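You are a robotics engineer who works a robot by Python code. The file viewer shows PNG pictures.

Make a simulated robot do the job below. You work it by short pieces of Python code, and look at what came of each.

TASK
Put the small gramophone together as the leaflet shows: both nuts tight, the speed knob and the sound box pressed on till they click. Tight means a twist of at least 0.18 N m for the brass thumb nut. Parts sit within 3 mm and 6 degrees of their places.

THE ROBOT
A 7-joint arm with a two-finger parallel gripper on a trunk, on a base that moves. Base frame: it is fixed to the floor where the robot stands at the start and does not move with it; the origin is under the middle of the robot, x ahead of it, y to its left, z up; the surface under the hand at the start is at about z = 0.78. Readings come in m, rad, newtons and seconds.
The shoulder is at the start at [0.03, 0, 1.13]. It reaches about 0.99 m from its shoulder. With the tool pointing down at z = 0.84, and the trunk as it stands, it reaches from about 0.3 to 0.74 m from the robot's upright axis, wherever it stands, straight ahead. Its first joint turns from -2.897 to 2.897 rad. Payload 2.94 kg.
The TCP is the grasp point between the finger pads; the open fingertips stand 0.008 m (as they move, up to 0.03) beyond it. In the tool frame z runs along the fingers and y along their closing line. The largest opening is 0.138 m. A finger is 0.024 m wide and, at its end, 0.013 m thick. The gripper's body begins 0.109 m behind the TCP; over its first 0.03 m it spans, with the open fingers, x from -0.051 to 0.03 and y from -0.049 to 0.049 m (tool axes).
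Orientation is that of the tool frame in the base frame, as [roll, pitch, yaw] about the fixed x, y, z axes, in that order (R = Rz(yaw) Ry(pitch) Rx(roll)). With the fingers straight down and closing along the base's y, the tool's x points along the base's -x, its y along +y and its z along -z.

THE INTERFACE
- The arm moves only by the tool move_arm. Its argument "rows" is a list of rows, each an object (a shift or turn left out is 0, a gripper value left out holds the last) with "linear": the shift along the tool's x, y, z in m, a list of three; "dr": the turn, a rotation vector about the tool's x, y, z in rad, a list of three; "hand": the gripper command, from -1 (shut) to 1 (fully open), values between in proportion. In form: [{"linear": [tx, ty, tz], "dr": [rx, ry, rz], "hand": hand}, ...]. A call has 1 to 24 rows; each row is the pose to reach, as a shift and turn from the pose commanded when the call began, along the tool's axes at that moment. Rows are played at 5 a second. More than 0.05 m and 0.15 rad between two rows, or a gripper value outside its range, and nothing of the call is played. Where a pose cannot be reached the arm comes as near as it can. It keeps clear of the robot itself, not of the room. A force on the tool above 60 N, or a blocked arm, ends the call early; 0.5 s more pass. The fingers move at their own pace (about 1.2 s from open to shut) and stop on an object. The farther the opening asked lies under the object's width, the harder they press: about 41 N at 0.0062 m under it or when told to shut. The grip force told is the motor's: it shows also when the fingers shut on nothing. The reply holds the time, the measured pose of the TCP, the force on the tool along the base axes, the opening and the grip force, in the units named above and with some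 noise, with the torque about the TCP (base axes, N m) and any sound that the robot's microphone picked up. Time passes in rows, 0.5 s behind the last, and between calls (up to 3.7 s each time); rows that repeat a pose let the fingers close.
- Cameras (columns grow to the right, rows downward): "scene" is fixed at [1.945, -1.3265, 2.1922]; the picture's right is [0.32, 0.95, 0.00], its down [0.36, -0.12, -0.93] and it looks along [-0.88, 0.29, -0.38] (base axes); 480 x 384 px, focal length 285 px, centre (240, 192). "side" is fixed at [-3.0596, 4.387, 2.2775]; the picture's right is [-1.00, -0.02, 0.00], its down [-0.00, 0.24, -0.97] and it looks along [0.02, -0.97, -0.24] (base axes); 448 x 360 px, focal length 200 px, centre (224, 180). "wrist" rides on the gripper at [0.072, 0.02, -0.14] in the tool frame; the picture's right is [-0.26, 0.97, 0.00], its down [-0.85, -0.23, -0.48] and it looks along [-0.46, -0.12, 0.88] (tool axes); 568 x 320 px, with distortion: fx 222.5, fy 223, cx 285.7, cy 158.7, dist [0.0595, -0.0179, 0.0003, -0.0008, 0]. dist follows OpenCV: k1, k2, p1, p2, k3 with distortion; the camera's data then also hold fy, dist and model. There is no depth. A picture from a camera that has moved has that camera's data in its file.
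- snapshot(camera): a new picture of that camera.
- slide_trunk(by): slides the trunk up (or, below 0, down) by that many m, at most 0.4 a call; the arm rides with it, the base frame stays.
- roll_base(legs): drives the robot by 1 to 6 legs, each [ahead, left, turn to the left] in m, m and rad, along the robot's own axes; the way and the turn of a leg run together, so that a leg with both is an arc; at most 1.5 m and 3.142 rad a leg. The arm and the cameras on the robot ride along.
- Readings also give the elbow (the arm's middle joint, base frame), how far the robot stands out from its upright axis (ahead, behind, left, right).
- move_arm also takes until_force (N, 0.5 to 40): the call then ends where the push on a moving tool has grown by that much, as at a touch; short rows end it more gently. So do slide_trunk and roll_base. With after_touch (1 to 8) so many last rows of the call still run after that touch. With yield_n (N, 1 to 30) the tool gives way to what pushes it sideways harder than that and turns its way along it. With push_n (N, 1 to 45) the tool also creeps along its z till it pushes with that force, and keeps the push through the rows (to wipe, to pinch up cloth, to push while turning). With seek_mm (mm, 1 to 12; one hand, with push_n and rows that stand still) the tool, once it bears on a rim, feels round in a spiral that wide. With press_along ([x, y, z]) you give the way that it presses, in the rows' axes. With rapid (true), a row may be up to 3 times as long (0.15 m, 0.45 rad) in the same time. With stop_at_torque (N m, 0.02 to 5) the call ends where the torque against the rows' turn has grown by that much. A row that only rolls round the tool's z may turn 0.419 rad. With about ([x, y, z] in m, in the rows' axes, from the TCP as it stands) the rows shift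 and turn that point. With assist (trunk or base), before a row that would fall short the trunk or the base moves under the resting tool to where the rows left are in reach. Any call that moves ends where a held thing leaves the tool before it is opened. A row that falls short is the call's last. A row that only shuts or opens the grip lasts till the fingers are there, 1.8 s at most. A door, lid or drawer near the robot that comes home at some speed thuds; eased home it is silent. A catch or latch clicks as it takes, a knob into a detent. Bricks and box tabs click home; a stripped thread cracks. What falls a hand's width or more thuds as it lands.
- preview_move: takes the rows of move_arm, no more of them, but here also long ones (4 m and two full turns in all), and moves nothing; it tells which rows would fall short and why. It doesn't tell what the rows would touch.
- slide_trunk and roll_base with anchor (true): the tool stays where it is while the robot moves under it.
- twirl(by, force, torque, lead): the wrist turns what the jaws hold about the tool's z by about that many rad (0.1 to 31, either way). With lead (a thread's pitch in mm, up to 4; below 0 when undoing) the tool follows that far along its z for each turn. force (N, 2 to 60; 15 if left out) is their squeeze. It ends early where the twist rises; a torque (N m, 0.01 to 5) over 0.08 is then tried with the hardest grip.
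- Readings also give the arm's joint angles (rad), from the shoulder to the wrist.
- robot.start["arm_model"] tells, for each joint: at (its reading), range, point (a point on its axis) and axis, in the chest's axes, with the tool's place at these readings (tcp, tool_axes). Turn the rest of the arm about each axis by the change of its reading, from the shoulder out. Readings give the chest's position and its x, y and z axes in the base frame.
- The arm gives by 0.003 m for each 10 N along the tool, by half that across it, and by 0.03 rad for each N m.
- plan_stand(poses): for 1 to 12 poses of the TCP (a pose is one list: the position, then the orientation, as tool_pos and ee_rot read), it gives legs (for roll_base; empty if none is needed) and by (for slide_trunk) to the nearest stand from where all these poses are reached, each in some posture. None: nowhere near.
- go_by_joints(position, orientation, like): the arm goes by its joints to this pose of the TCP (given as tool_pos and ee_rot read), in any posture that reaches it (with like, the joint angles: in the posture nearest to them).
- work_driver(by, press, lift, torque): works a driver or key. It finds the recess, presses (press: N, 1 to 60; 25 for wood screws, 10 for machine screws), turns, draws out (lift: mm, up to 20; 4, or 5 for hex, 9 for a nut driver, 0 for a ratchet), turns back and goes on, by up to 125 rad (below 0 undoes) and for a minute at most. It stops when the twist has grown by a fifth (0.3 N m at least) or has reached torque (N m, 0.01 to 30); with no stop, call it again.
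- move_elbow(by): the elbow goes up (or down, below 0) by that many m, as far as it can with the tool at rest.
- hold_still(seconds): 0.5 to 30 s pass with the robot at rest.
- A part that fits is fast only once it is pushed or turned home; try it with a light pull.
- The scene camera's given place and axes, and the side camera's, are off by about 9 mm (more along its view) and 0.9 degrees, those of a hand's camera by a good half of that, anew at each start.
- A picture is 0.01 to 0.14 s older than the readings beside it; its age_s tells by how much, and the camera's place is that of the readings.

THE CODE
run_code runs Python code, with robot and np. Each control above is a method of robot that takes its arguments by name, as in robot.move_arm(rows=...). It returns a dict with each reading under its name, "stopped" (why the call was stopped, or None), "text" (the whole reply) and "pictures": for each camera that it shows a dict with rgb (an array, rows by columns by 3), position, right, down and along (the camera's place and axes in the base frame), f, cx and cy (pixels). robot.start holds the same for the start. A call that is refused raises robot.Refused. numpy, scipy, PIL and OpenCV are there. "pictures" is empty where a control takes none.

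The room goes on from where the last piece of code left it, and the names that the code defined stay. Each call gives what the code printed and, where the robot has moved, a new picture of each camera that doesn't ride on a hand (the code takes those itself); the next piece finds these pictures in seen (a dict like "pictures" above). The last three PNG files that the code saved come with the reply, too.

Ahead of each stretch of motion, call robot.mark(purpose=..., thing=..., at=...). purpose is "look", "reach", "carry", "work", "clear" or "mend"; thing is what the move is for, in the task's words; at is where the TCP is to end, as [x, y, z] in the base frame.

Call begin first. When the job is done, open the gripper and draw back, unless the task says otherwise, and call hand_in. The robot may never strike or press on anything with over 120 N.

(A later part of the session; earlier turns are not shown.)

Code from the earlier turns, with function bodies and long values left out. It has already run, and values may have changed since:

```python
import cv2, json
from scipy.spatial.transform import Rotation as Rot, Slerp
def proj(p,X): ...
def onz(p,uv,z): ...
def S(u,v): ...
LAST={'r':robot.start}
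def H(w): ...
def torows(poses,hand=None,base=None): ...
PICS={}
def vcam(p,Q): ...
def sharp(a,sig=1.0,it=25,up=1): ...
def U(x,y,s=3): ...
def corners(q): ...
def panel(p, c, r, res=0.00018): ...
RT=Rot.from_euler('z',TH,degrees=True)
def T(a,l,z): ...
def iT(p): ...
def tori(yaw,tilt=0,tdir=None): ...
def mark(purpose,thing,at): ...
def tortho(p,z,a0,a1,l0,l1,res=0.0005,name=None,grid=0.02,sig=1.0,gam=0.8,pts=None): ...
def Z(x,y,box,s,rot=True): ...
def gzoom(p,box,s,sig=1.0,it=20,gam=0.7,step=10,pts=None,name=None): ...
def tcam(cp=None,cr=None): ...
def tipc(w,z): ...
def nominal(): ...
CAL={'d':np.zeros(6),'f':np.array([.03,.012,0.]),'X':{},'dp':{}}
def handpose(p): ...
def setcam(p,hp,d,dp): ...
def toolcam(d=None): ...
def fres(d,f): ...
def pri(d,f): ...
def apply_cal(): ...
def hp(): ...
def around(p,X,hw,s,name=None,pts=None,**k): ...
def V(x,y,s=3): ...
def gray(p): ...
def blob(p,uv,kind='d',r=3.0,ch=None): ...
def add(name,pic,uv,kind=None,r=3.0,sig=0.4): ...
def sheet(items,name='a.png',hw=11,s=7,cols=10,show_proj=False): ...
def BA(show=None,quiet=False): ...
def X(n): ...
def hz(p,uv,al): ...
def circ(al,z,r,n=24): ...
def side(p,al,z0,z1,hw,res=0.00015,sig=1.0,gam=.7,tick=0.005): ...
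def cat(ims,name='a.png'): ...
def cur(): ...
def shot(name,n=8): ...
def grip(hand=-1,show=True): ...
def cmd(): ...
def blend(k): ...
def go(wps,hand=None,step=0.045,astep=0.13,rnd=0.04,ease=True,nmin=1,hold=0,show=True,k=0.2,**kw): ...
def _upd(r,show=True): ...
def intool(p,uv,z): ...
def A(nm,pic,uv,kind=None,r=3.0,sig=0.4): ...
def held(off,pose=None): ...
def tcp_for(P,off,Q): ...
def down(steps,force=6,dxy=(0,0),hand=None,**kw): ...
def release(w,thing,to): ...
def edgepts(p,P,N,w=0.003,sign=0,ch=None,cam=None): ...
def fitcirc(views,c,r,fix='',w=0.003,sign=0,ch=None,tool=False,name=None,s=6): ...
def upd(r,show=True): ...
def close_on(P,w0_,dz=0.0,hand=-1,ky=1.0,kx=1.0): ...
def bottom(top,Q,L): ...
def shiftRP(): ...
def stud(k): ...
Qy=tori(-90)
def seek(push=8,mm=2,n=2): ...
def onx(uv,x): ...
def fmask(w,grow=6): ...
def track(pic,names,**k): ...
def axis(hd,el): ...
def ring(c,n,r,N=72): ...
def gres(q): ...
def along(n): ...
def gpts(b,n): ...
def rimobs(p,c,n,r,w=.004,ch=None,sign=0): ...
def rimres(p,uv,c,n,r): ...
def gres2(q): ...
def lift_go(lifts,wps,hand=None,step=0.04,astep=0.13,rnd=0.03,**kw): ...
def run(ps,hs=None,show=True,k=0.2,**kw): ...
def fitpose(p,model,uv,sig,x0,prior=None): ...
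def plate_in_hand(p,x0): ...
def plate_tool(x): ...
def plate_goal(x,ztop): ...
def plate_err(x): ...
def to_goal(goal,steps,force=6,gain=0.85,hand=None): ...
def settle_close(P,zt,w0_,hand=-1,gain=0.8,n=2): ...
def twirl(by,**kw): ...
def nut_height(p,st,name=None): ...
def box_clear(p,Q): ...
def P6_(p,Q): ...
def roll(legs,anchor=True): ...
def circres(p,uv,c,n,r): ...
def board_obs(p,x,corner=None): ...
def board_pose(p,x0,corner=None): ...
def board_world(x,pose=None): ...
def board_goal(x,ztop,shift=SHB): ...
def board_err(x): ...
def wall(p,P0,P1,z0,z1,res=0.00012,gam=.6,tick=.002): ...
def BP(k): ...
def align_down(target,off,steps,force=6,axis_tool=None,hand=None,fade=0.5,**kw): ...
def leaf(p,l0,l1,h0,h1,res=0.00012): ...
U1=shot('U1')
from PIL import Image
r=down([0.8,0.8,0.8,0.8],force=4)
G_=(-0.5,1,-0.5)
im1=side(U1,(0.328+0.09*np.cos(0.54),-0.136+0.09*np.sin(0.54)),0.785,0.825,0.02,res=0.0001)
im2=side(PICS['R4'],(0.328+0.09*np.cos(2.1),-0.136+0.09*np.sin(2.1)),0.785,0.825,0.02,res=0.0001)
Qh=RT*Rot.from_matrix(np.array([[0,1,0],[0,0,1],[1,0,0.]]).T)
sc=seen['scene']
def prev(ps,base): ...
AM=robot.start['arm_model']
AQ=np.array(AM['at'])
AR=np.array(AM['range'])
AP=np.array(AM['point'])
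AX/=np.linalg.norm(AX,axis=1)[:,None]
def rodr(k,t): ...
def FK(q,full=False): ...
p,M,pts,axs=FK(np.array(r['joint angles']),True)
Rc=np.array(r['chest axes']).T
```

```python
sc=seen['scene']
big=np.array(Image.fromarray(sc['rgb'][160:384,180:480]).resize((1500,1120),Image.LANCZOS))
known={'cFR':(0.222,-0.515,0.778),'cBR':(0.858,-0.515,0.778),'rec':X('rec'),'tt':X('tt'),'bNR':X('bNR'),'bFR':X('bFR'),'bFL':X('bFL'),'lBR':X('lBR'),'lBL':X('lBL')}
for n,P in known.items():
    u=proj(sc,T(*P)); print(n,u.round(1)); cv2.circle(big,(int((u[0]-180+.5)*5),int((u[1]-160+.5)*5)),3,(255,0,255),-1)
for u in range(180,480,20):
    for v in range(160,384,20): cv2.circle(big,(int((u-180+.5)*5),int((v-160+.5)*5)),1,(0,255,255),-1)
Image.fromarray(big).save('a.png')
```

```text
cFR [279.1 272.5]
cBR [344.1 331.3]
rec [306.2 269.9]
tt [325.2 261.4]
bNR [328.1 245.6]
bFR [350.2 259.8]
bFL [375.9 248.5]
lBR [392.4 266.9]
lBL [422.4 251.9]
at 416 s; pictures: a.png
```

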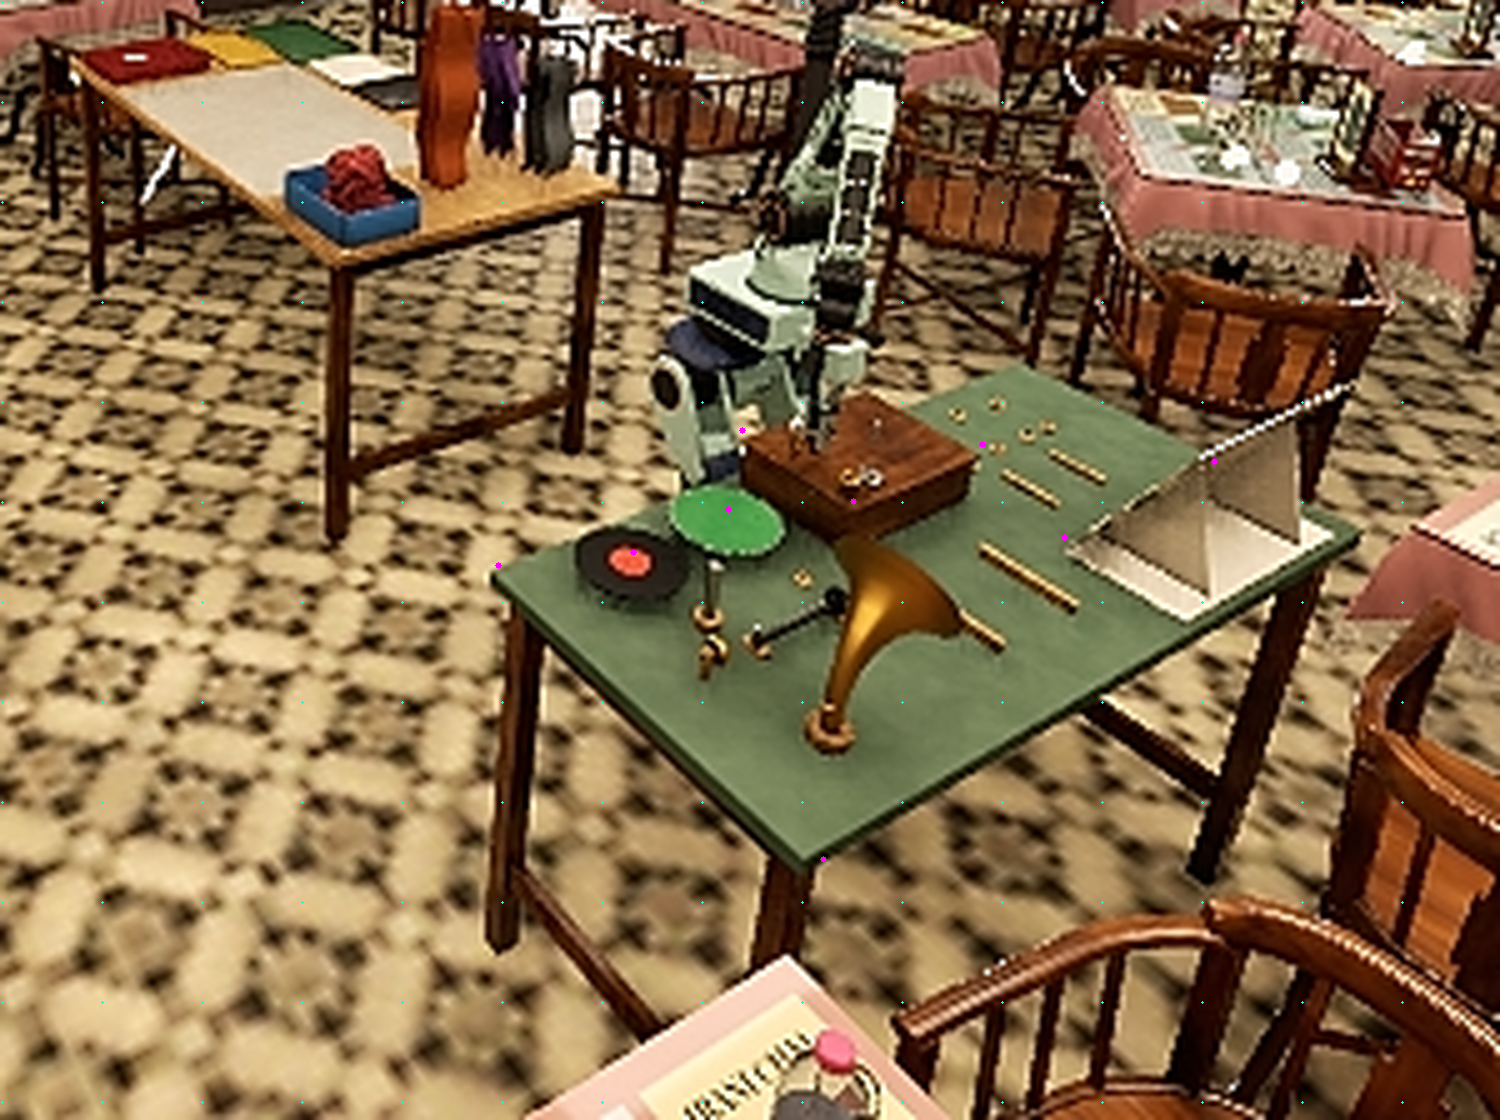

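```python
for uv,z in [((247.7,265.5),0),((294.9,247.9),0),((246.3,209.9),0.78),((304.7,195.1),0.78),((246.3,209.9),0.8),((304.7,195.1),0.8)]: print((iT(onz(sc,uv,z))*1000).round())
def IK(p,M,q0,it=60,mid=0.0):
    q=np.array(q0,float); c=AR.mean(1); h=(AR[:,1]-AR[:,0])/2
    for i in range(it):
        a,A_,pts,axs=FK(q,True); e=np.r_[p-a,Rot.from_matrix(M@A_.T).as_rotvec()*.3]
        J=np.vstack([np.cross(axs,a-pts).T,axs.T*.3]); Ji=J.T@np.linalg.inv(J@J.T+1e-4*np.eye(6))
        dq=Ji@e
        if mid and i<it-8: dq+=(np.eye(7)-Ji@J)@(-mid*((q-c)/h)**7/h)
        dq*=min(1,.3/max(np.abs(dq).max(),1e-9)); q=np.clip(q+dq,AR[:,0],AR[:,1])
        if not mid and np.linalg.norm(e)<1e-4: break
    return q,np.linalg.norm(e)
def marg(q): return np.minimum(q-AR[:,0],AR[:,1]-q)
Mh=(RT.inv()*Qh).as_matrix()
tg=[(0.17,-0.136,0.807),(0.235,-0.136,0.807),(0.235,-0.136,0.94),(0.255,0.174,0.89),(0.19,0.174,0.89),(0.17,-0.336,0.803),(0.235,-0.336,0.803)]
q0=np.array([0,0.6,0,2.2,0,-1.2,-1.57])
for dz in (0.1,0,-0.1,-0.2):
  for ba in (-0.35,-0.42,-0.46):
    for bl in (-0.08,-0.2):
        out=[]
        for P in tg:
            p=np.array(P)-[ba,bl,1.128+dz]; qq=q0.copy(); qq[0]=-np.arctan2(p[1],p[0]-.27)
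            q,e=IK(p,Mh,qq,40,0.0); out.append('%.2f/%.2f'%(marg(q)[3],marg(q)[5]) if e<1e-3 else '  fail   ')
        print(dz,ba,bl,' '.join(out))
```

```text
[-866. -125.    0.]
[-876.  643.    0.]
[-859. -158.  780.]
[-856.  715.  780.]
[-823. -179.  800.]
[-821.  681.  800.]
0.1 -0.35 -0.08 0.70/0.40 0.83/0.52 0.45/0.50   fail      fail    0.96/1.08 1.09/1.09
0.1 -0.35 -0.2   fail      fail      fail      fail      fail    0.77/0.67 0.90/0.73
0.1 -0.42 -0.08 0.84/0.53 1.00/0.67 0.63/0.66   fail      fail    1.10/1.09 1.25/1.13
0.1 -0.42 -0.2   fail      fail      fail      fail      fail    0.91/0.74 1.08/0.84
0.1 -0.46 -0.08 0.93/0.62 1.12/0.76 0.75/0.75   fail      fail    1.20/1.11 1.12/1.16
0.1 -0.46 -0.2   fail      fail      fail      fail      fail    1.01/0.80 1.20/0.91
0 -0.35 -0.08 0.40/0.38 0.53/0.51 0.24/0.52   fail      fail    0.66/1.20 0.79/1.20
0 -0.35 -0.2   fail      fail      fail      fail      fail    0.47/0.68 0.60/0.75
0 -0.42 -0.08 0.54/0.52 0.71/0.66 0.44/0.68   fail      fail    0.80/1.20 0.97/1.24
0 -0.42 -0.2   fail      fail      fail      fail      fail    0.62/0.75 0.78/0.85
0 -0.46 -0.08 0.64/0.60 0.83/0.74 0.56/0.77   fail      fail    0.90/1.22 1.09/1.29
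0 -0.46 -0.2   fail      fail      fail      fail      fail    0.71/0.81 0.90/0.92
-0.1 -0.35 -0.08 0.15/0.37 0.30/0.51 0.10/0.60 0.49/1.69 0.34/1.74 0.44/1.23 0.57/1.24
-0.1 -0.35 -0.2   fail      fail    0.11/1.02 0.79/1.99 0.65/1.95 0.23/0.68 0.38/0.75
-0.1 -0.42 -0.08 0.31/0.52 0.49/0.67 0.32/0.76 0.68/1.69 0.50/1.69 0.58/1.24 0.75/1.30
-0.1 -0.42 -0.2   fail      fail    0.32/1.08 0.98/2.00 0.80/1.99 0.39/0.76 0.56/0.87
-0.1 -0.46 -0.08 0.42/0.61 0.61/0.76 0.44/0.84 0.80/1.71 0.61/1.69 0.68/1.27 0.87/1.35
-0.1 -0.46 -0.2   fail      fail    0.45/1.13 1.10/1.98 0.90/2.00 0.49/0.82 0.68/0.94
-0.2 -0.35 -0.08   fail    0.14/0.56 0.07/0.81 0.41/1.61 0.26/1.65 0.29/1.20 0.43/1.25
-0.2 -0.35 -0.2   fail    0.14/1.07 0.07/0.94 0.72/1.96 0.58/2.00 0.06/0.68 0.22/0.78
-0.2 -0.42 -0.08 0.15/0.58 0.35/0.72 0.28/0.93 0.61/1.61 0.43/1.61 0.44/1.26 0.61/1.33
-0.2 -0.42 -0.2 0.16/1.07 0.35/1.12 0.29/1.02 0.91/1.95 0.73/1.96 0.23/0.79 0.42/0.91
-0.2 -0.46 -0.08 0.27/0.67 0.47/0.81 0.41/1.00 0.73/1.63 0.53/1.61 0.54/1.30 0.73/1.39
-0.2 -0.46 -0.2 0.27/1.10 0.48/1.16 0.42/1.07 1.03/1.97 0.83/1.95 0.34/0.86 0.54/0.99
at 416 s; pictures: none, as the robot has not moved
```

```python
def follow(q,Ps,base,dz=0,Ms=None,n=6):
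    for i,P in enumerate(Ps):
        p1=np.array(P)-[base[0],base[1],1.128+dz]; p0,M0=FK(q); M1=Mh if Ms is None else Ms[i]; worst=np.ones(7)*9
        rv=Rot.from_matrix(M1@M0.T).as_rotvec()
        for t in np.linspace(0,1,n+1)[1:]:
            q,e=IK(p0+(p1-p0)*t,Rot.from_rotvec(rv*t).as_matrix()@M0,q,30); worst=np.minimum(worst,marg(q))
        print(np.round(P,3),q.round(2),'min margin %.2f j%d'%(worst.min(),worst.argmin()+1),'err %.4f'%e,'elbow',(FK(q,True)[2][3]+[base[0],base[1],1.128+dz]).round(2))
    return q
base=(-0.42,-0.10)
p=np.array([0.13,-0.136,0.86])-[*base,1.128]
q,e=IK(p,Mh,np.array([0.1,0.7,0,2.2,0,-1.3,1.57]),80); print(q.round(2),e)
q2,e=IK(p,Mh,np.array([0.1,0.7,0,2.2,0,-1.3,-1.57]),80); print(q2.round(2),e)
Ps=[(0.17,-0.136,0.807),(0.235,-0.136,0.807),(0.235,-0.136,0.94),(0.255,0.174,0.94),(0.255,0.174,0.89),(0.18,0.174,0.89),(0.16,-0.336,0.803),(0.235,-0.336,0.803),(0.235,-0.336,0.93),(0.255,0.174,0.92)]
follow(q,Ps,base)
```

```text
[ 0.1   1.29 -0.03  2.25 -0.12 -1.97  1.55] 2.3559147972841844e-05
[ 0.9   1.51  0.55  2.25 -0.71 -1.62  0.77] 2.7684703705615658e-05
[ 0.17  -0.136  0.807] [ 0.1   1.41 -0.02  2.03 -0.11 -1.87  1.56] min margin 0.05 j6 err 0.0000 elbow [-0.03 -0.14  1.15]
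[ 0.235 -0.136  0.807] [ 0.09  1.39 -0.01  1.86 -0.09 -1.68  1.57] min margin 0.17 j6 err 0.0000 elbow [-0.03 -0.13  1.16]
[ 0.235 -0.136  0.94 ] [ 0.09  1.01 -0.01  2.14 -0.1  -1.58  1.58] min margin 0.33 j6 err 0.0000 elbow [-0.07 -0.13  1.29]
[0.255 0.174 0.94 ] [-0.35  1.13  0.34  1.78  0.48 -1.49  1.18] min margin 0.43 j6 err 0.0000 elbow [-0.08  0.03  1.25]
[0.255 0.174 0.89 ] [-0.37  1.25  0.32  1.7   0.45 -1.52  1.21] min margin 0.49 j6 err 0.0001 elbow [-0.07  0.04  1.21]
[0.18  0.174 0.89 ] [-0.41  1.23  0.36  1.9   0.51 -1.71  1.26] min margin 0.30 j6 err 0.0000 elbow [-0.07  0.05  1.22]
[ 0.16  -0.336  0.803] [ 0.26  1.5  -0.42  1.83 -0.28 -1.86  1.93] min margin 0.13 j6 err 0.0000 elbow [-0.04 -0.21  1.12]
[ 0.235 -0.336  0.803] [ 0.23  1.49 -0.39  1.64 -0.25 -1.65  1.95] min margin 0.18 j6 err 0.0000 elbow [-0.04 -0.2   1.13]
[ 0.235 -0.336  0.93 ] [ 0.17  1.17 -0.48  1.9  -0.33 -1.61  2.02] min margin 0.35 j6 err 0.0000 elbow [-0.05 -0.17  1.24]
[0.255 0.174 0.92 ] [-0.54  1.14  0.11  1.75  0.59 -1.41  1.35] min margin 0.40 j6 err 0.0000 elbow [-0.1   0.08  1.25]
at 416 s; pictures: none, as the robot has not moved
```

```python
for dz in (0,-0.1,-0.2):
  for base in [(-0.42,-0.10),(-0.46,-0.10),(-0.42,0.05),(-0.38,0.15)]:
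    p=np.array([0.165,-0.136,0.83])-[*base,1.128+dz]
    q,e=IK(p,Mh,np.array([-np.arctan2(p[1],p[0]-.27),0.9,0,2.2,0,-1.3,1.57]),80)
    out=[]
    for P in [(0.17,-0.136,0.807),(0.235,-0.136,0.94),(0.255,0.174,0.89),(0.19,0.174,0.89),(0.17,-0.336,0.803),(0.235,-0.336,0.93)]:
        p0,_=FK(q); p1=np.array(P)-[*base,1.128+dz]
        for t in np.linspace(0,1,6)[1:]: q,e=IK(p0+(p1-p0)*t,Mh,q,30)
        out.append('%.2f/%.2f'%(marg(q)[3],marg(q)[5]) if e<1e-3 else '  fail   ')
    print(dz,base,' '.join(out))
print([l for l in r['text'].split('\n') if 'stands' in l or 'trunk' in l])
```

```text
0 (-0.42, -0.1) 0.54/0.14 0.43/0.43 0.87/0.48 0.69/0.32 0.76/0.19 0.66/0.40
0 (-0.46, -0.1) 0.63/0.25 0.55/0.54 0.99/0.59 0.80/0.43 0.86/0.30 0.78/0.52
0 (-0.42, 0.05) 0.67/0.27 0.56/0.52 0.63/0.41 0.45/0.22 1.14/0.38 1.03/0.54
0 (-0.38, 0.15) 0.77/0.33 0.65/0.53 0.46/0.32 0.29/0.13 1.10/0.47 1.24/0.58
-0.1 (-0.42, -0.1) 0.31/0.20 0.31/0.61 0.72/0.59 0.54/0.45 0.54/0.23 0.55/0.53
-0.1 (-0.46, -0.1) 0.41/0.32 0.44/0.70 0.84/0.69 0.65/0.55 0.64/0.35 0.67/0.64
-0.1 (-0.42, 0.05) 0.45/0.34 0.45/0.67 0.48/0.53 0.29/0.37 0.91/0.42 0.92/0.63
-0.1 (-0.38, 0.15) 0.56/0.40 0.54/0.66 0.29/0.45 0.11/0.27 1.18/0.48 1.16/0.65
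-0.2 (-0.42, -0.1) 0.14/0.37 0.27/0.87 0.65/0.76 0.47/0.64 0.40/0.39 0.51/0.76
-0.2 (-0.46, -0.1) 0.26/0.48 0.40/0.93 0.77/0.85 0.58/0.72 0.50/0.49 0.63/0.84
-0.2 (-0.42, 0.05) 0.30/0.49 0.42/0.88 0.41/0.74 0.21/0.61 0.78/0.53 0.88/0.78
-0.2 (-0.38, 0.15) 0.41/0.52 0.51/0.83 0.21/0.68 0.01/0.54 1.04/0.57 1.12/0.76
['trunk travel left (down, up): [-0.349, 0.105]', 'stands out: [0.373, 0.283, 0.283, 0.293]']
at 416 s; pictures: none, as the robot has not moved
```

```python
a,Q=cmd()
release(0.026,'winding key',a+[0,0,0.085])
go([(a+[0,0,0.085],Q)],step=0.035)
U5=shot('U5',3)
Image.fromarray(U5['rgb']).resize((1704,960),Image.LANCZOS).save('a.png')
```

```text
t418.1 F [-0.3, 0.6, -0.2] T [0.02, -0.01, 0.03] w 0.026 g 0.0 | stop: None 
    at [ 323.8   57.1 1000.6] meas-cmd mm [ 1.1 -0.5  0.1] mrad [ 1. -1. -3.] F(table) [-0.2  0.6 -0.2]
U5 hand [ 323.8   56.7 1000. ] yaw -90.2 z [0.0018 0.0004]
at 418 s; pictures: scene, side, a.png
```

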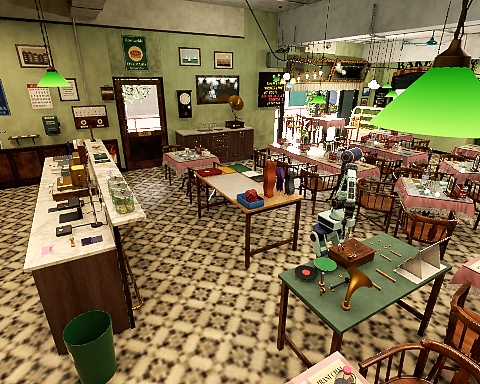

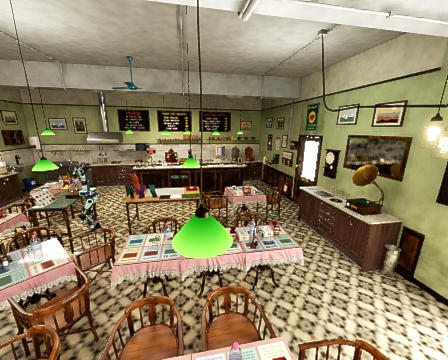

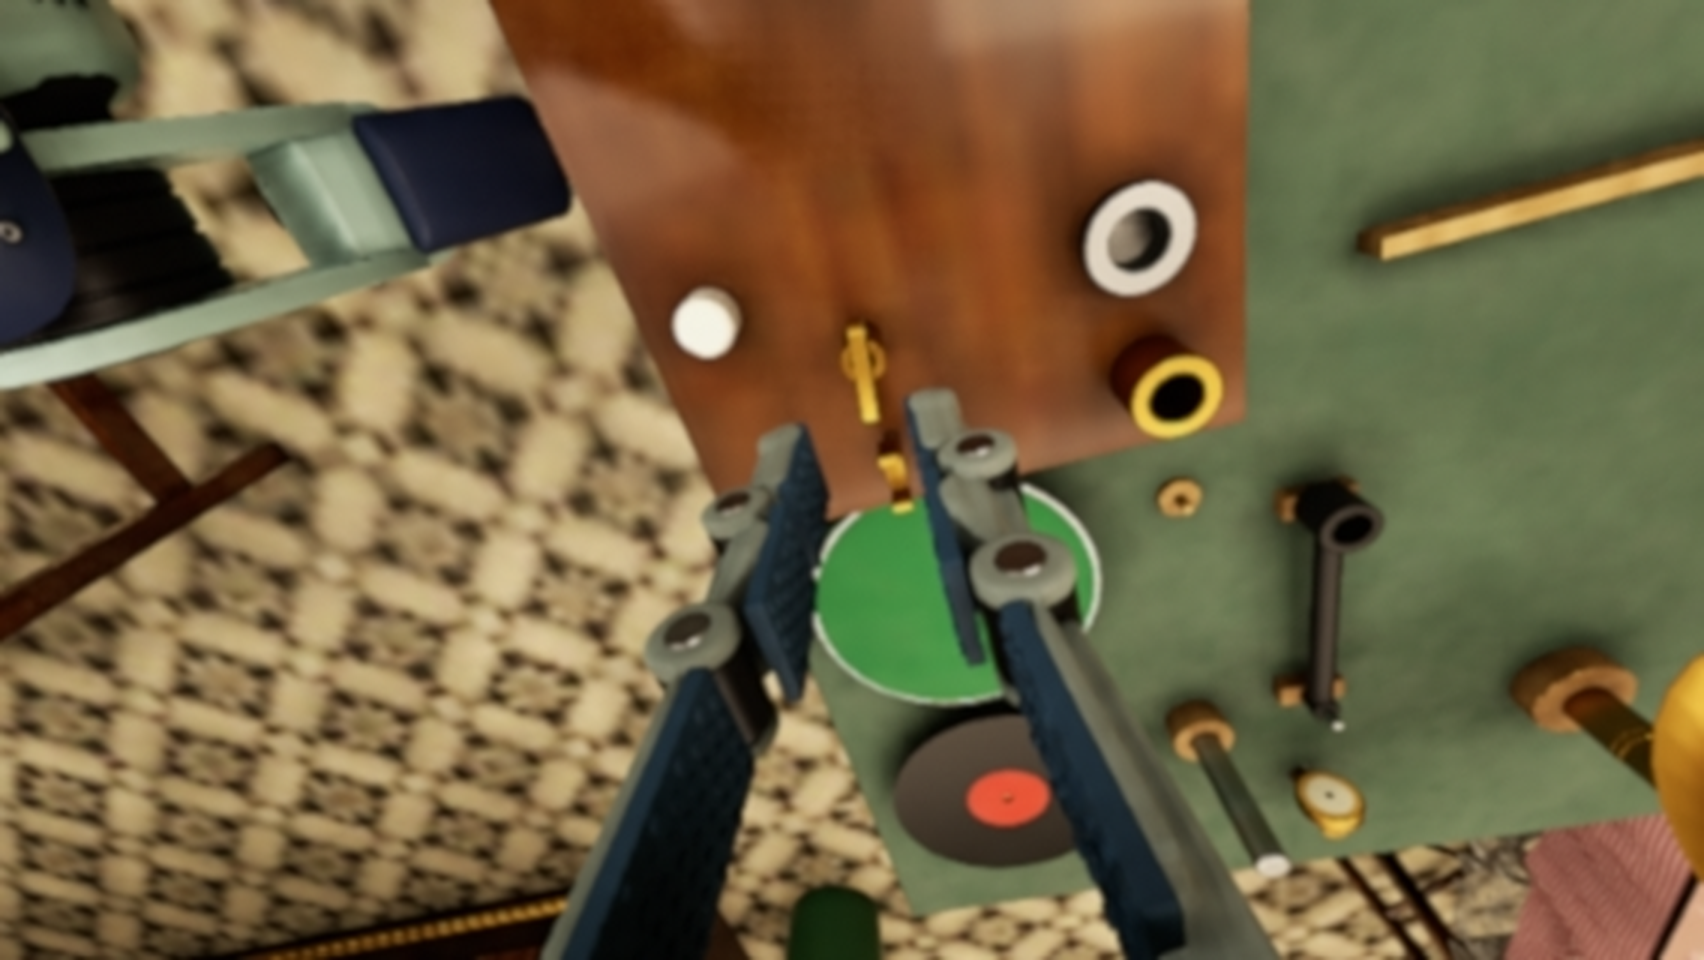

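```python
mark('reach','turntable',T(0.232,-0.136,0.807))
b=LAST['r']['robot x, y, heading']; d=T(-0.44,0.0,0)-np.array([b[0],b[1],0]); dl=Rot.from_euler('z',-b[2]).apply(d)
r=roll([[float(dl[0]),float(dl[1]),0.0]],anchor=False)
qn=np.array(r['joint angles']); Rc=np.array(r['chest axes']).T; pc=np.array(r['chest position']); print(pc,r['stands out'])
def ikb(P,Q,q0):
    Rc=np.array(LAST['r']['chest axes']).T; pc=np.array(LAST['r']['chest position'])
    return IK(Rc.T@(P-pc),Rc.T@Q.as_matrix(),q0,80)
def jpath(q0,q1,n=8):
    Rc=np.array(LAST['r']['chest axes']).T; pc=np.array(LAST['r']['chest position'])
    for t in np.linspace(0,1,n+1):
        p,M=FK(q0+(q1-q0)*t); print('%.2f'%t,(iT(Rc@p+pc)*1000).round(),iT(Rc@M[:,2]).round(2))
Ppre=T(0.15,-0.136,0.87)
q1,e=ikb(Ppre,Qh,np.array([0.3,1.1,-0.2,2.1,-0.3,-1.6,1.6])); print(q1.round(2),e,marg(q1).round(2)); jpath(qn,q1)
```

```text
t421.3 F [-0.1, -0.1, -0.6] T [-0.01, 0.02, -0.02] w 0.026 g 0.2 | stop: None 
    base [-434.   -2.    0.] 1.2 hand [-105.9 -231.4 1000.6] [0.213, 0.183, -0.517, 2.133, 0.122, 0.853, 0.78]
[-0.4235 -0.0874  1.1291] [0.374, 0.283, 0.283, 0.292]
[ 0.32  1.23 -0.14  2.13 -0.35 -1.82  1.62] 8.350970213392526e-05 [2.55 0.83 2.43 0.44 2.52 0.19 1.38]
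0.00 [-106. -232. 1001.] [ 0.  0. -1.]
0.12 [ -56. -284.  961.] [ 0.1  -0.21 -0.97]
0.25 [  -2. -318.  930.] [ 0.24 -0.36 -0.9 ]
0.38 [  54. -329.  904.] [ 0.41 -0.43 -0.8 ]
0.50 [ 104. -317.  883.] [ 0.59 -0.43 -0.68]
0.62 [ 143. -284.  866.] [ 0.76 -0.35 -0.55]
0.75 [ 166. -236.  857.] [ 0.89 -0.23 -0.39]
0.88 [ 168. -184.  858.] [ 0.97 -0.1  -0.21]
1.00 [ 150. -136.  870.] [ 1. -0.  0.]
at 421 s; pictures: scene, side
```

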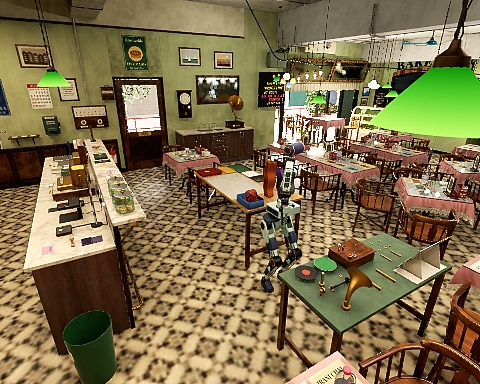

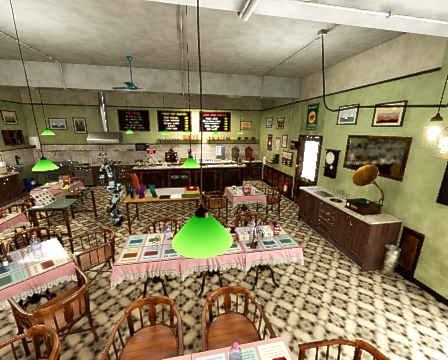

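```python
Ppre=T(0.165,-0.136,0.86)
q1,e=ikb(Ppre,Qh,q1); print(q1.round(2))
def goj(P,Q,q):
    r=upd(robot.go_by_joints(position=[float(x) for x in P],orientation=[float(x) for x in Q.as_euler('xyz')],like=[float(x) for x in q]))
    blend(1.0); print('    at',(hp()*1000).round(1),(iT((cur()[1]*Q.inv()).as_rotvec())*1000).round(0),r['joint angles']); return r
r=goj(Ppre,Qh,q1)
print(r['text'][:600])
V1=shot('V1',6)
def upright(p,s=3,name='a.png',k=1):
    im=np.array(Image.fromarray(np.clip(p['f32'],0,255).astype(np.uint8)).resize((568*s,320*s),Image.LANCZOS)); Image.fromarray(np.ascontiguousarray(np.rot90(im,k))).save(name)
upright(V1,2)
```

```text
[ 0.31  1.26 -0.13  2.07 -0.33 -1.78  1.63]
t425.3 F [0.2, -0.4, -0.9] T [0.0, -0.02, -0.02] w 0.026 g 0.0 | stop: None 
    at [ 163.8 -134.7  860.7] [1. 4. 2.] [0.356, 1.244, -0.089, 2.072, -0.368, -1.759, 1.587]
t: 425.3
tool_pos: [0.1874, -0.0993, 0.8607]
ee_rot: [1.575, -0.001, 1.774]
ft_force: [0.2, -0.4, -0.9]
torque: [0.0, -0.02, -0.02]
gripper_width: 0.026
grip_force: 0.0
joint angles: [0.356, 1.244, -0.089, 2.072, -0.368, -1.759, 1.587]
elbow: [-0.0452, -0.1282, 1.2115]
trunk travel left (down, up): [-0.349, 0.105]
robot x, y, heading: [-0.4256, -0.0894, 0.222]
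stands out: [0.625, 0.283, 0.283, 0.283]
chest position: [-0.4232, -0.0883, 1.127]
chest axes: [[0.9748, 0.223, 0.0], [-0.223, 0.9748, 0.0], [0.0, 0.0, 1.0]]
V1 hand [ 164.5 -135.9  861. ] yaw -92.5 z [1.     0.0019]
at 425 s; pictures: scene, side, a.png
```

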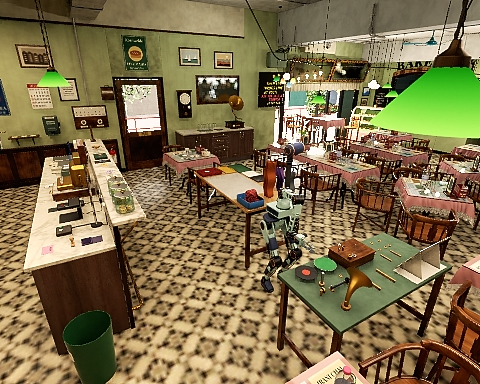

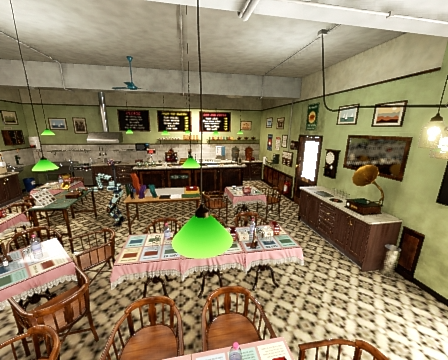

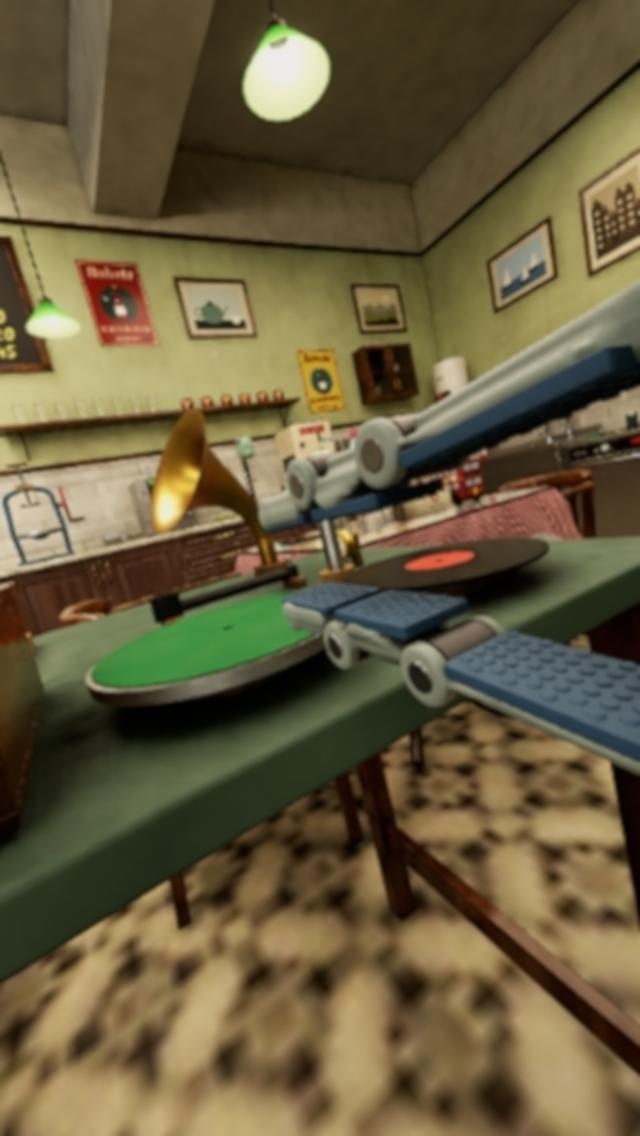

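```python
def vview(p,c,hw,hh,res=0.0002,pts=None,name=None,sig=1.0,gam=.7,tick=0.005,htick=0.01):
    """level view: resample on the upright plane through c (table) that faces the camera; pts in table frame"""
    C=T(*c); o=p['position']; d=C-o; d[2]=0; d/=np.linalg.norm(d); rt=np.array([d[1],-d[0],0])
    zs=np.arange(hh,-hh,-res); ss=np.arange(-hw,hw,res)
    G=C+zs[:,None,None]*np.array([0,0,1.])+ss[None,:,None]*rt
    uv=np.nan_to_num(proj(p,G),nan=-100).astype(np.float32)
    im=np.clip(cv2.remap(sharp(p['f32'],sig,20) if sig else p['f32'].astype(np.float32),uv[...,0],uv[...,1],cv2.INTER_CUBIC),0,255)
    im=np.ascontiguousarray((255*(im/255)**gam).astype(np.uint8))
    for z in np.arange(np.ceil((c[2]-hh)/tick)*tick,c[2]+hh,tick):
        i=int((c[2]+hh-z)/res); cv2.putText(im,'%.0f'%(z*1000),(0,i+4),0,0.35,(255,255,0),1)
        for s_ in np.arange(-np.floor(hw/htick)*htick,hw,htick): im[min(i,len(im)-1),min(int((s_+hw)/res),im.shape[1]-1)]=(0,255,255)
    for q in (pts if pts is not None else []):
        v=T(*q)-o; x=o+v*((C-o)@d/(v@d))-C
        cv2.circle(im,(int(round((x@rt+hw)/res)),int(round((hh-x[2])/res))),1,(255,0,255),-1)
    if name: Image.fromarray(im).save(name)
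    return im
def circ(c,r,z,t0=0,t1=360,st=10):
    t=np.radians(np.arange(t0,t1,st)); return list(np.c_[c[0]+r*np.cos(t),c[1]+r*np.sin(t),0*t+z])
c=X('tt')
pts=circ(c,0.085,0.8105)+circ(c,0.088,0.8095,70,250)+circ(c,0.088,0.8035,70,250)+[c]+[(0.222,l,0.778) for l in np.arange(-0.3,0,0.01)]
i1=vview(V1,(c[0],c[1],0.79),0.12,0.05,0.00016,pts,'a.png')
c=X('rec')
pts=circ(c,0.085,0.804)+[c]+[(0.222,l,0.778) for l in np.arange(-0.5,0,0.01)]
i1=vview(V1,(c[0],c[1],0.80),0.12,0.04,0.00016,pts,'b.png')
```

```text
at 425 s; pictures: a.png, b.png
```

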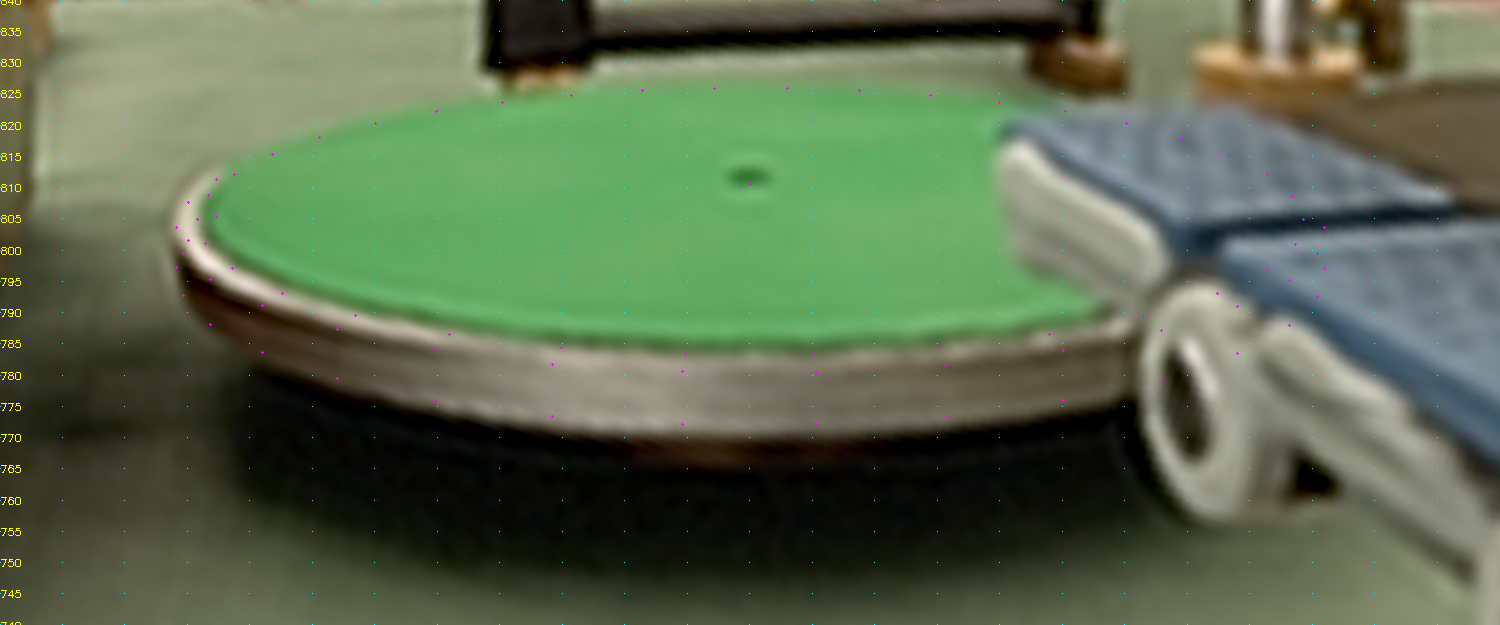

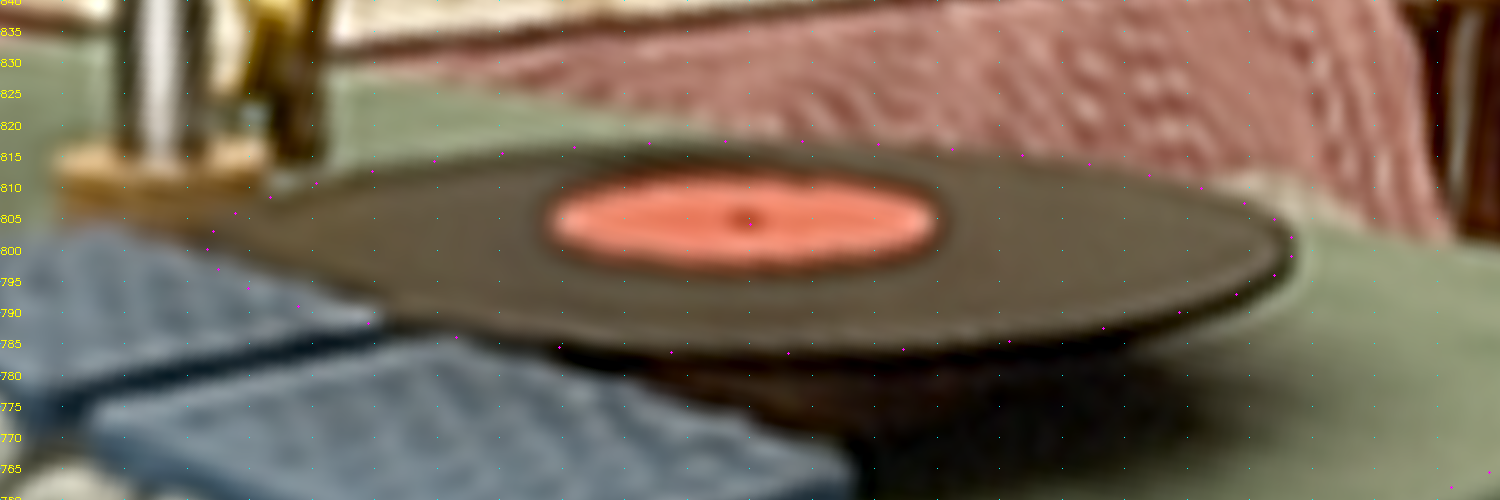

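```python
tc=toolcam()
def toolside(p,x=0.012,z0=-0.09,z1=0.05,y0=-0.05,y1=0.05,res=0.00012,name=None):
    zs=np.arange(z1,z0,-res); ys=np.arange(y1,y0,-res)
    G=np.stack([np.full((len(ys),len(zs)),x),*np.meshgrid(ys,zs,indexing='ij')],-1)
    uv=np.nan_to_num(proj(tc,G),nan=-100).astype(np.float32)
    im=np.clip(cv2.remap(sharp(p['f32'],1.0,15),uv[...,0],uv[...,1],cv2.INTER_CUBIC),0,255); im=np.ascontiguousarray((255*(im/255)**.7).astype(np.uint8))
    for y in np.arange(np.ceil(y0/.005)*.005,y1,.005):
        i=int((y1-y)/res); cv2.putText(im,'%.0f'%(y*1000),(0,i+4),0,0.4,(255,255,0),1)
        for z in np.arange(np.ceil(z0/.01)*.01,z1,.01): cv2.circle(im,(int((z1-z)/res),i),1,(255,0,255),-1)
    for z in np.arange(np.ceil(z0/.01)*.01,z1,.01): cv2.putText(im,'%.0f'%(z*1000),(int((z1-z)/res)-10,12),0,0.4,(255,255,0),1)
    if name: Image.fromarray(im).save(name)
    return im
toolside(V1,0.012,name='a.png');
print(add('tt','V1',proj(V1,CAL['X']['tt'])+[0.8,0],'d',2.0), proj(V1,CAL['X']['tt']))
print(add('rec','V1',proj(V1,CAL['X']['rec'])+[0.6,0],'d',1.5), proj(V1,CAL['X']['rec']))
```

```text
[253.4866 113.2209] [252.7213 113.7524]
[287.1167 219.1022] [286.8211 219.5706]
at 425 s; pictures: a.png
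```

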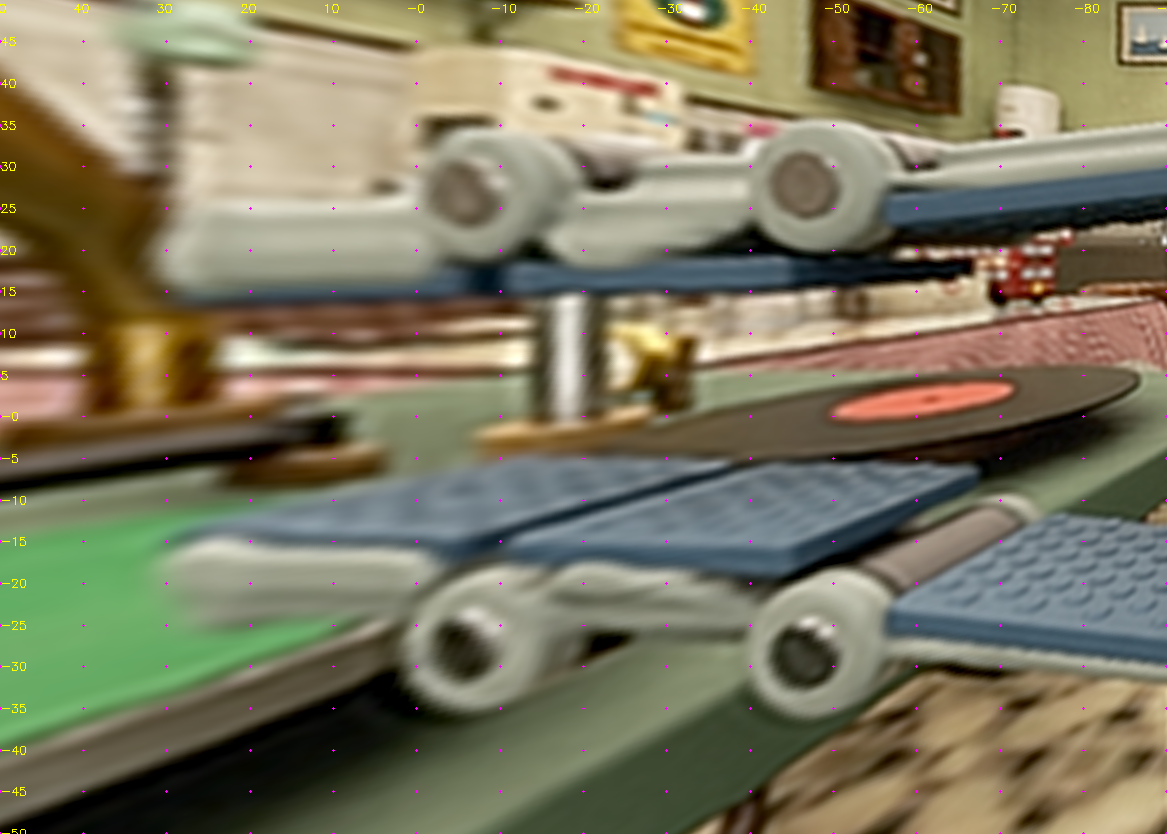

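```python
BA(show=['tt','rec'])
r=go([(T(0.178,-0.136,0.818),Qh),(T(0.197,-0.136,0.8085),Qh)],hand=H(0.018),step=0.025,rnd=0.015)
print(r['joint angles'])
V2=shot('V2',8)
c=X('tt')
pts=circ(c,0.085,0.8105)+circ(c,0.088,0.8095,70,250)+circ(c,0.088,0.8015,70,250)+[c]+[(0.222,l,0.778) for l in np.arange(-0.3,0,0.01)]+circ(c,0.03,0.778,70,250)
i1=vview(V2,(c[0],c[1],0.785),0.12,0.06,0.00016,pts,'a.png')
toolside(V2,0.012,z0=-0.06,z1=0.09,name='b.png');
```

```text
cal [  6.45   1.66   7.19   7.34 -12.09   4.31  28.37  11.82   0.83] sd [0.2 0.2 0.4 0.6 0.7 0.6 0.7 0.2 0.2] rms 0.41
tt        [ 328.  -135.8  810.9] sd [0.3 0.4 0.5] C1:0.3 w0:0.2 D3:0.1 E3:0.1 H3:0.1 K1:0.1 K2:0.1 M3:0.1 N4:0.1 R3:0.3 R4:0.2 S3:0.1 U1:0.1 U4:0.6 V1:0.2
rec       [ 328.  -335.7  804.5] sd [0.6 1.  0.7] F3:0.5 w0:0.1 D3:0.2 N4:0.1 R3:0.2 S3:0.2 U3:0.6 U4:0.3 V1:0.1
t426.6 F [-0.2, 0.1, 0.0] T [0.03, -0.02, -0.02] w 0.018 g 0.1 | stop: None 
    at [ 198.8 -138.6  807.6] meas-cmd mm [ 1.8 -2.6 -0.9] mrad [ 1. -5. -4.] F(table) [-0.2  0.1  0. ]
[0.347, 1.395, -0.066, 1.857, -0.333, -1.7, 1.597]
V2 hand [ 199.1 -139.6  808.3] yaw 82.8 z [ 1.     -0.0043]
at 427 s; pictures: scene, side, a.png, b.png
```

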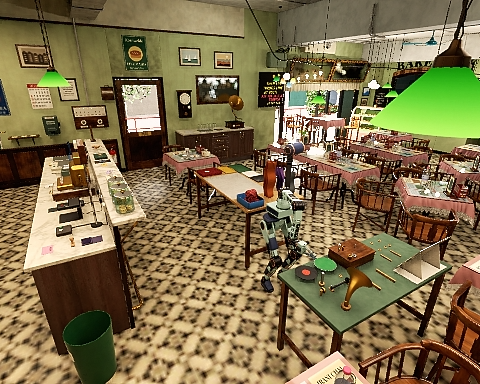

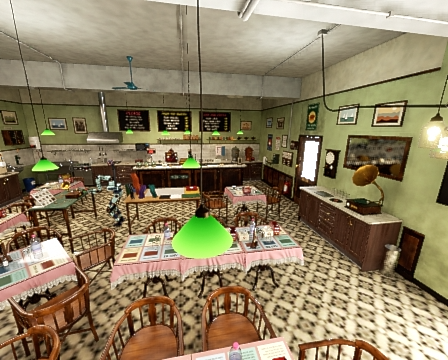

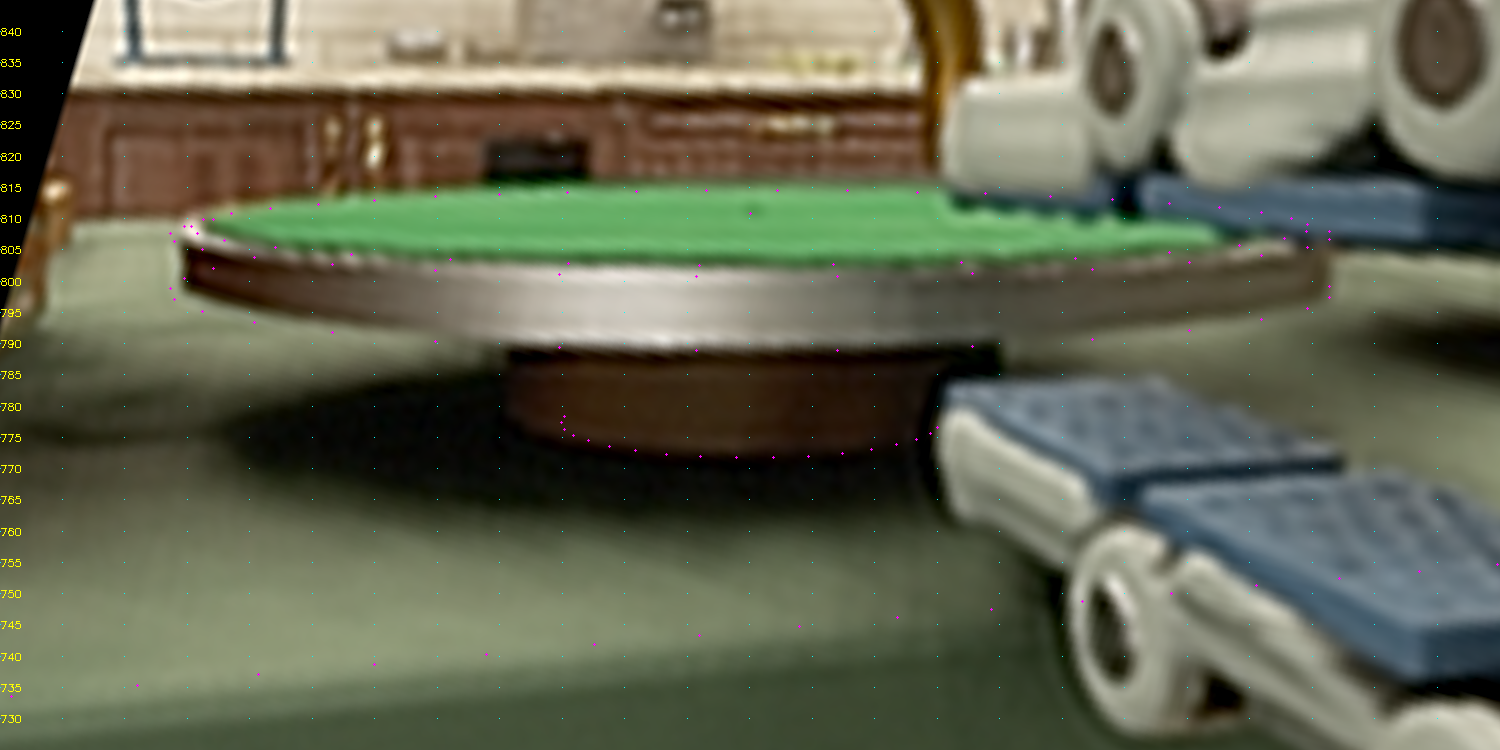

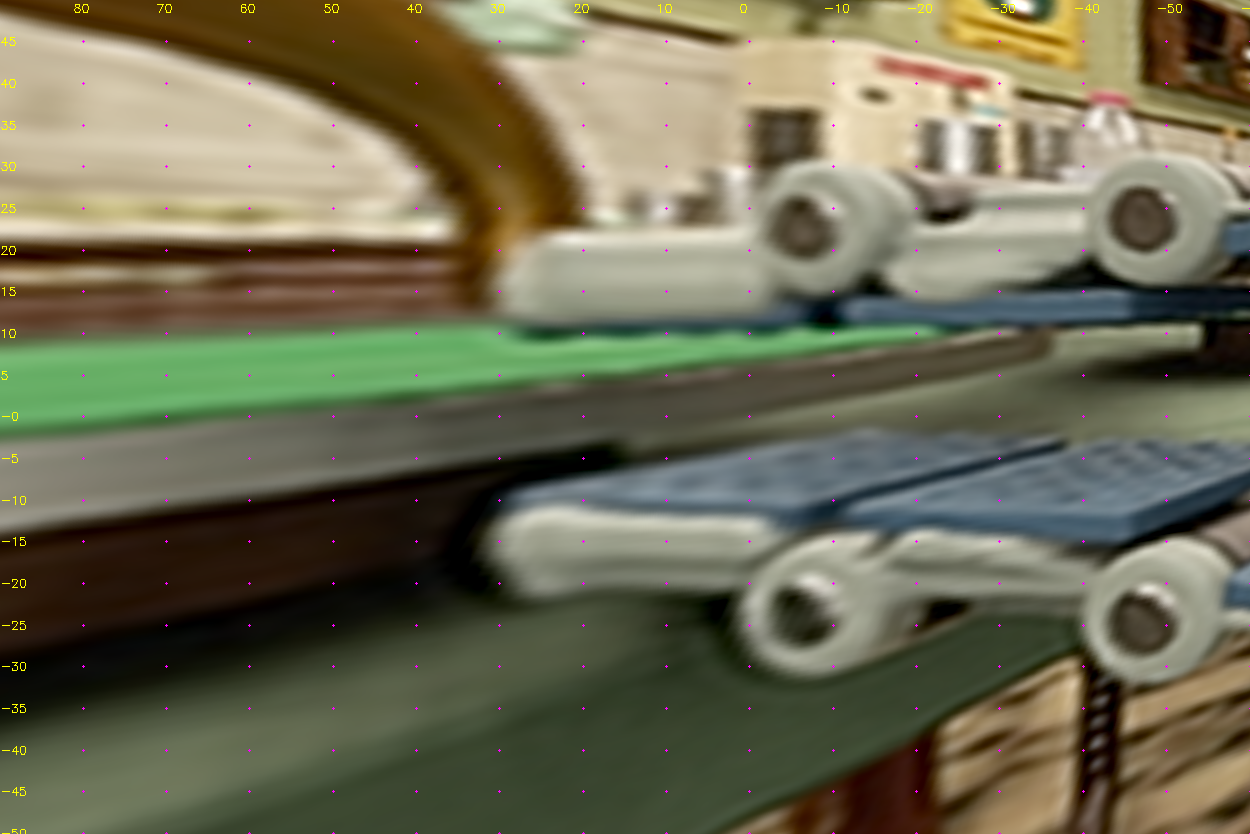

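```python
def pitch(deg,Q=None): return Rot.from_rotvec(T(0,1,0)*np.radians(deg))*(Q or Qh)   # + is nose down
print(iT(pitch(3).apply([0,0,1])))
def rel(goals,hand=None,fade=0.0,**kw):
    """goals: (table pos,Q) as the measured pose should be; the present offset between command and measure is kept"""
    a,Q=cmd(); ah,Qm=cur(); dp=(a-ah)*(1-fade); dR=Rot.from_rotvec((Q*Qm.inv()).as_rotvec()*(1-fade))
    return run([(T(*p)+dp,dR*q) for p,q in goals],hand,**kw)
c=X('tt')
gs=[((a_,c[1],0.8087),pitch(3)) for a_ in(0.203,0.208,0.213,0.218,0.223,0.228,0.232,0.2355)]
r=rel(gs,H(0.013),fade=0.3,until_force=3)
V3=shot('V3',8)
print((iT((cur()[1]*Qh.inv()).as_rotvec())*1000).round(0))
toolside(V3,0.012,z0=-0.04,z1=0.06,y0=-0.04,y1=0.035,res=0.0001,name='b.png');
pts=circ(c,0.085,0.811)+circ(c,0.088,0.810,70,250)+circ(c,0.088,0.802,70,250)+[c]+[(0.218,l,0.778) for l in np.arange(-0.3,0,0.01)]+circ(c,0.038,0.778,70,250)
i1=vview(V3,(c[0],c[1],0.785),0.12,0.06,0.00016,pts,'a.png')
```

```text
[ 0.9986 -0.     -0.0523]
t428.6 F [0.2, -0.5, 0.0] T [0.01, 0.01, -0.03] w 0.0132 g 0.1 | stop: None 
    at [ 236.2 -134.3  808. ] meas-cmd mm [ 1.9 -0.6 -0.7] mrad [ 4. -2. -5.] F(table) [ 0.1 -0.5  0. ]
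V3 hand [ 236.6 -134.7  808.5] yaw -93.1 z [ 0.9986 -0.0029]
[ 3. 52. -3.]
at 429 s; pictures: scene, side, b.png, a.png
```

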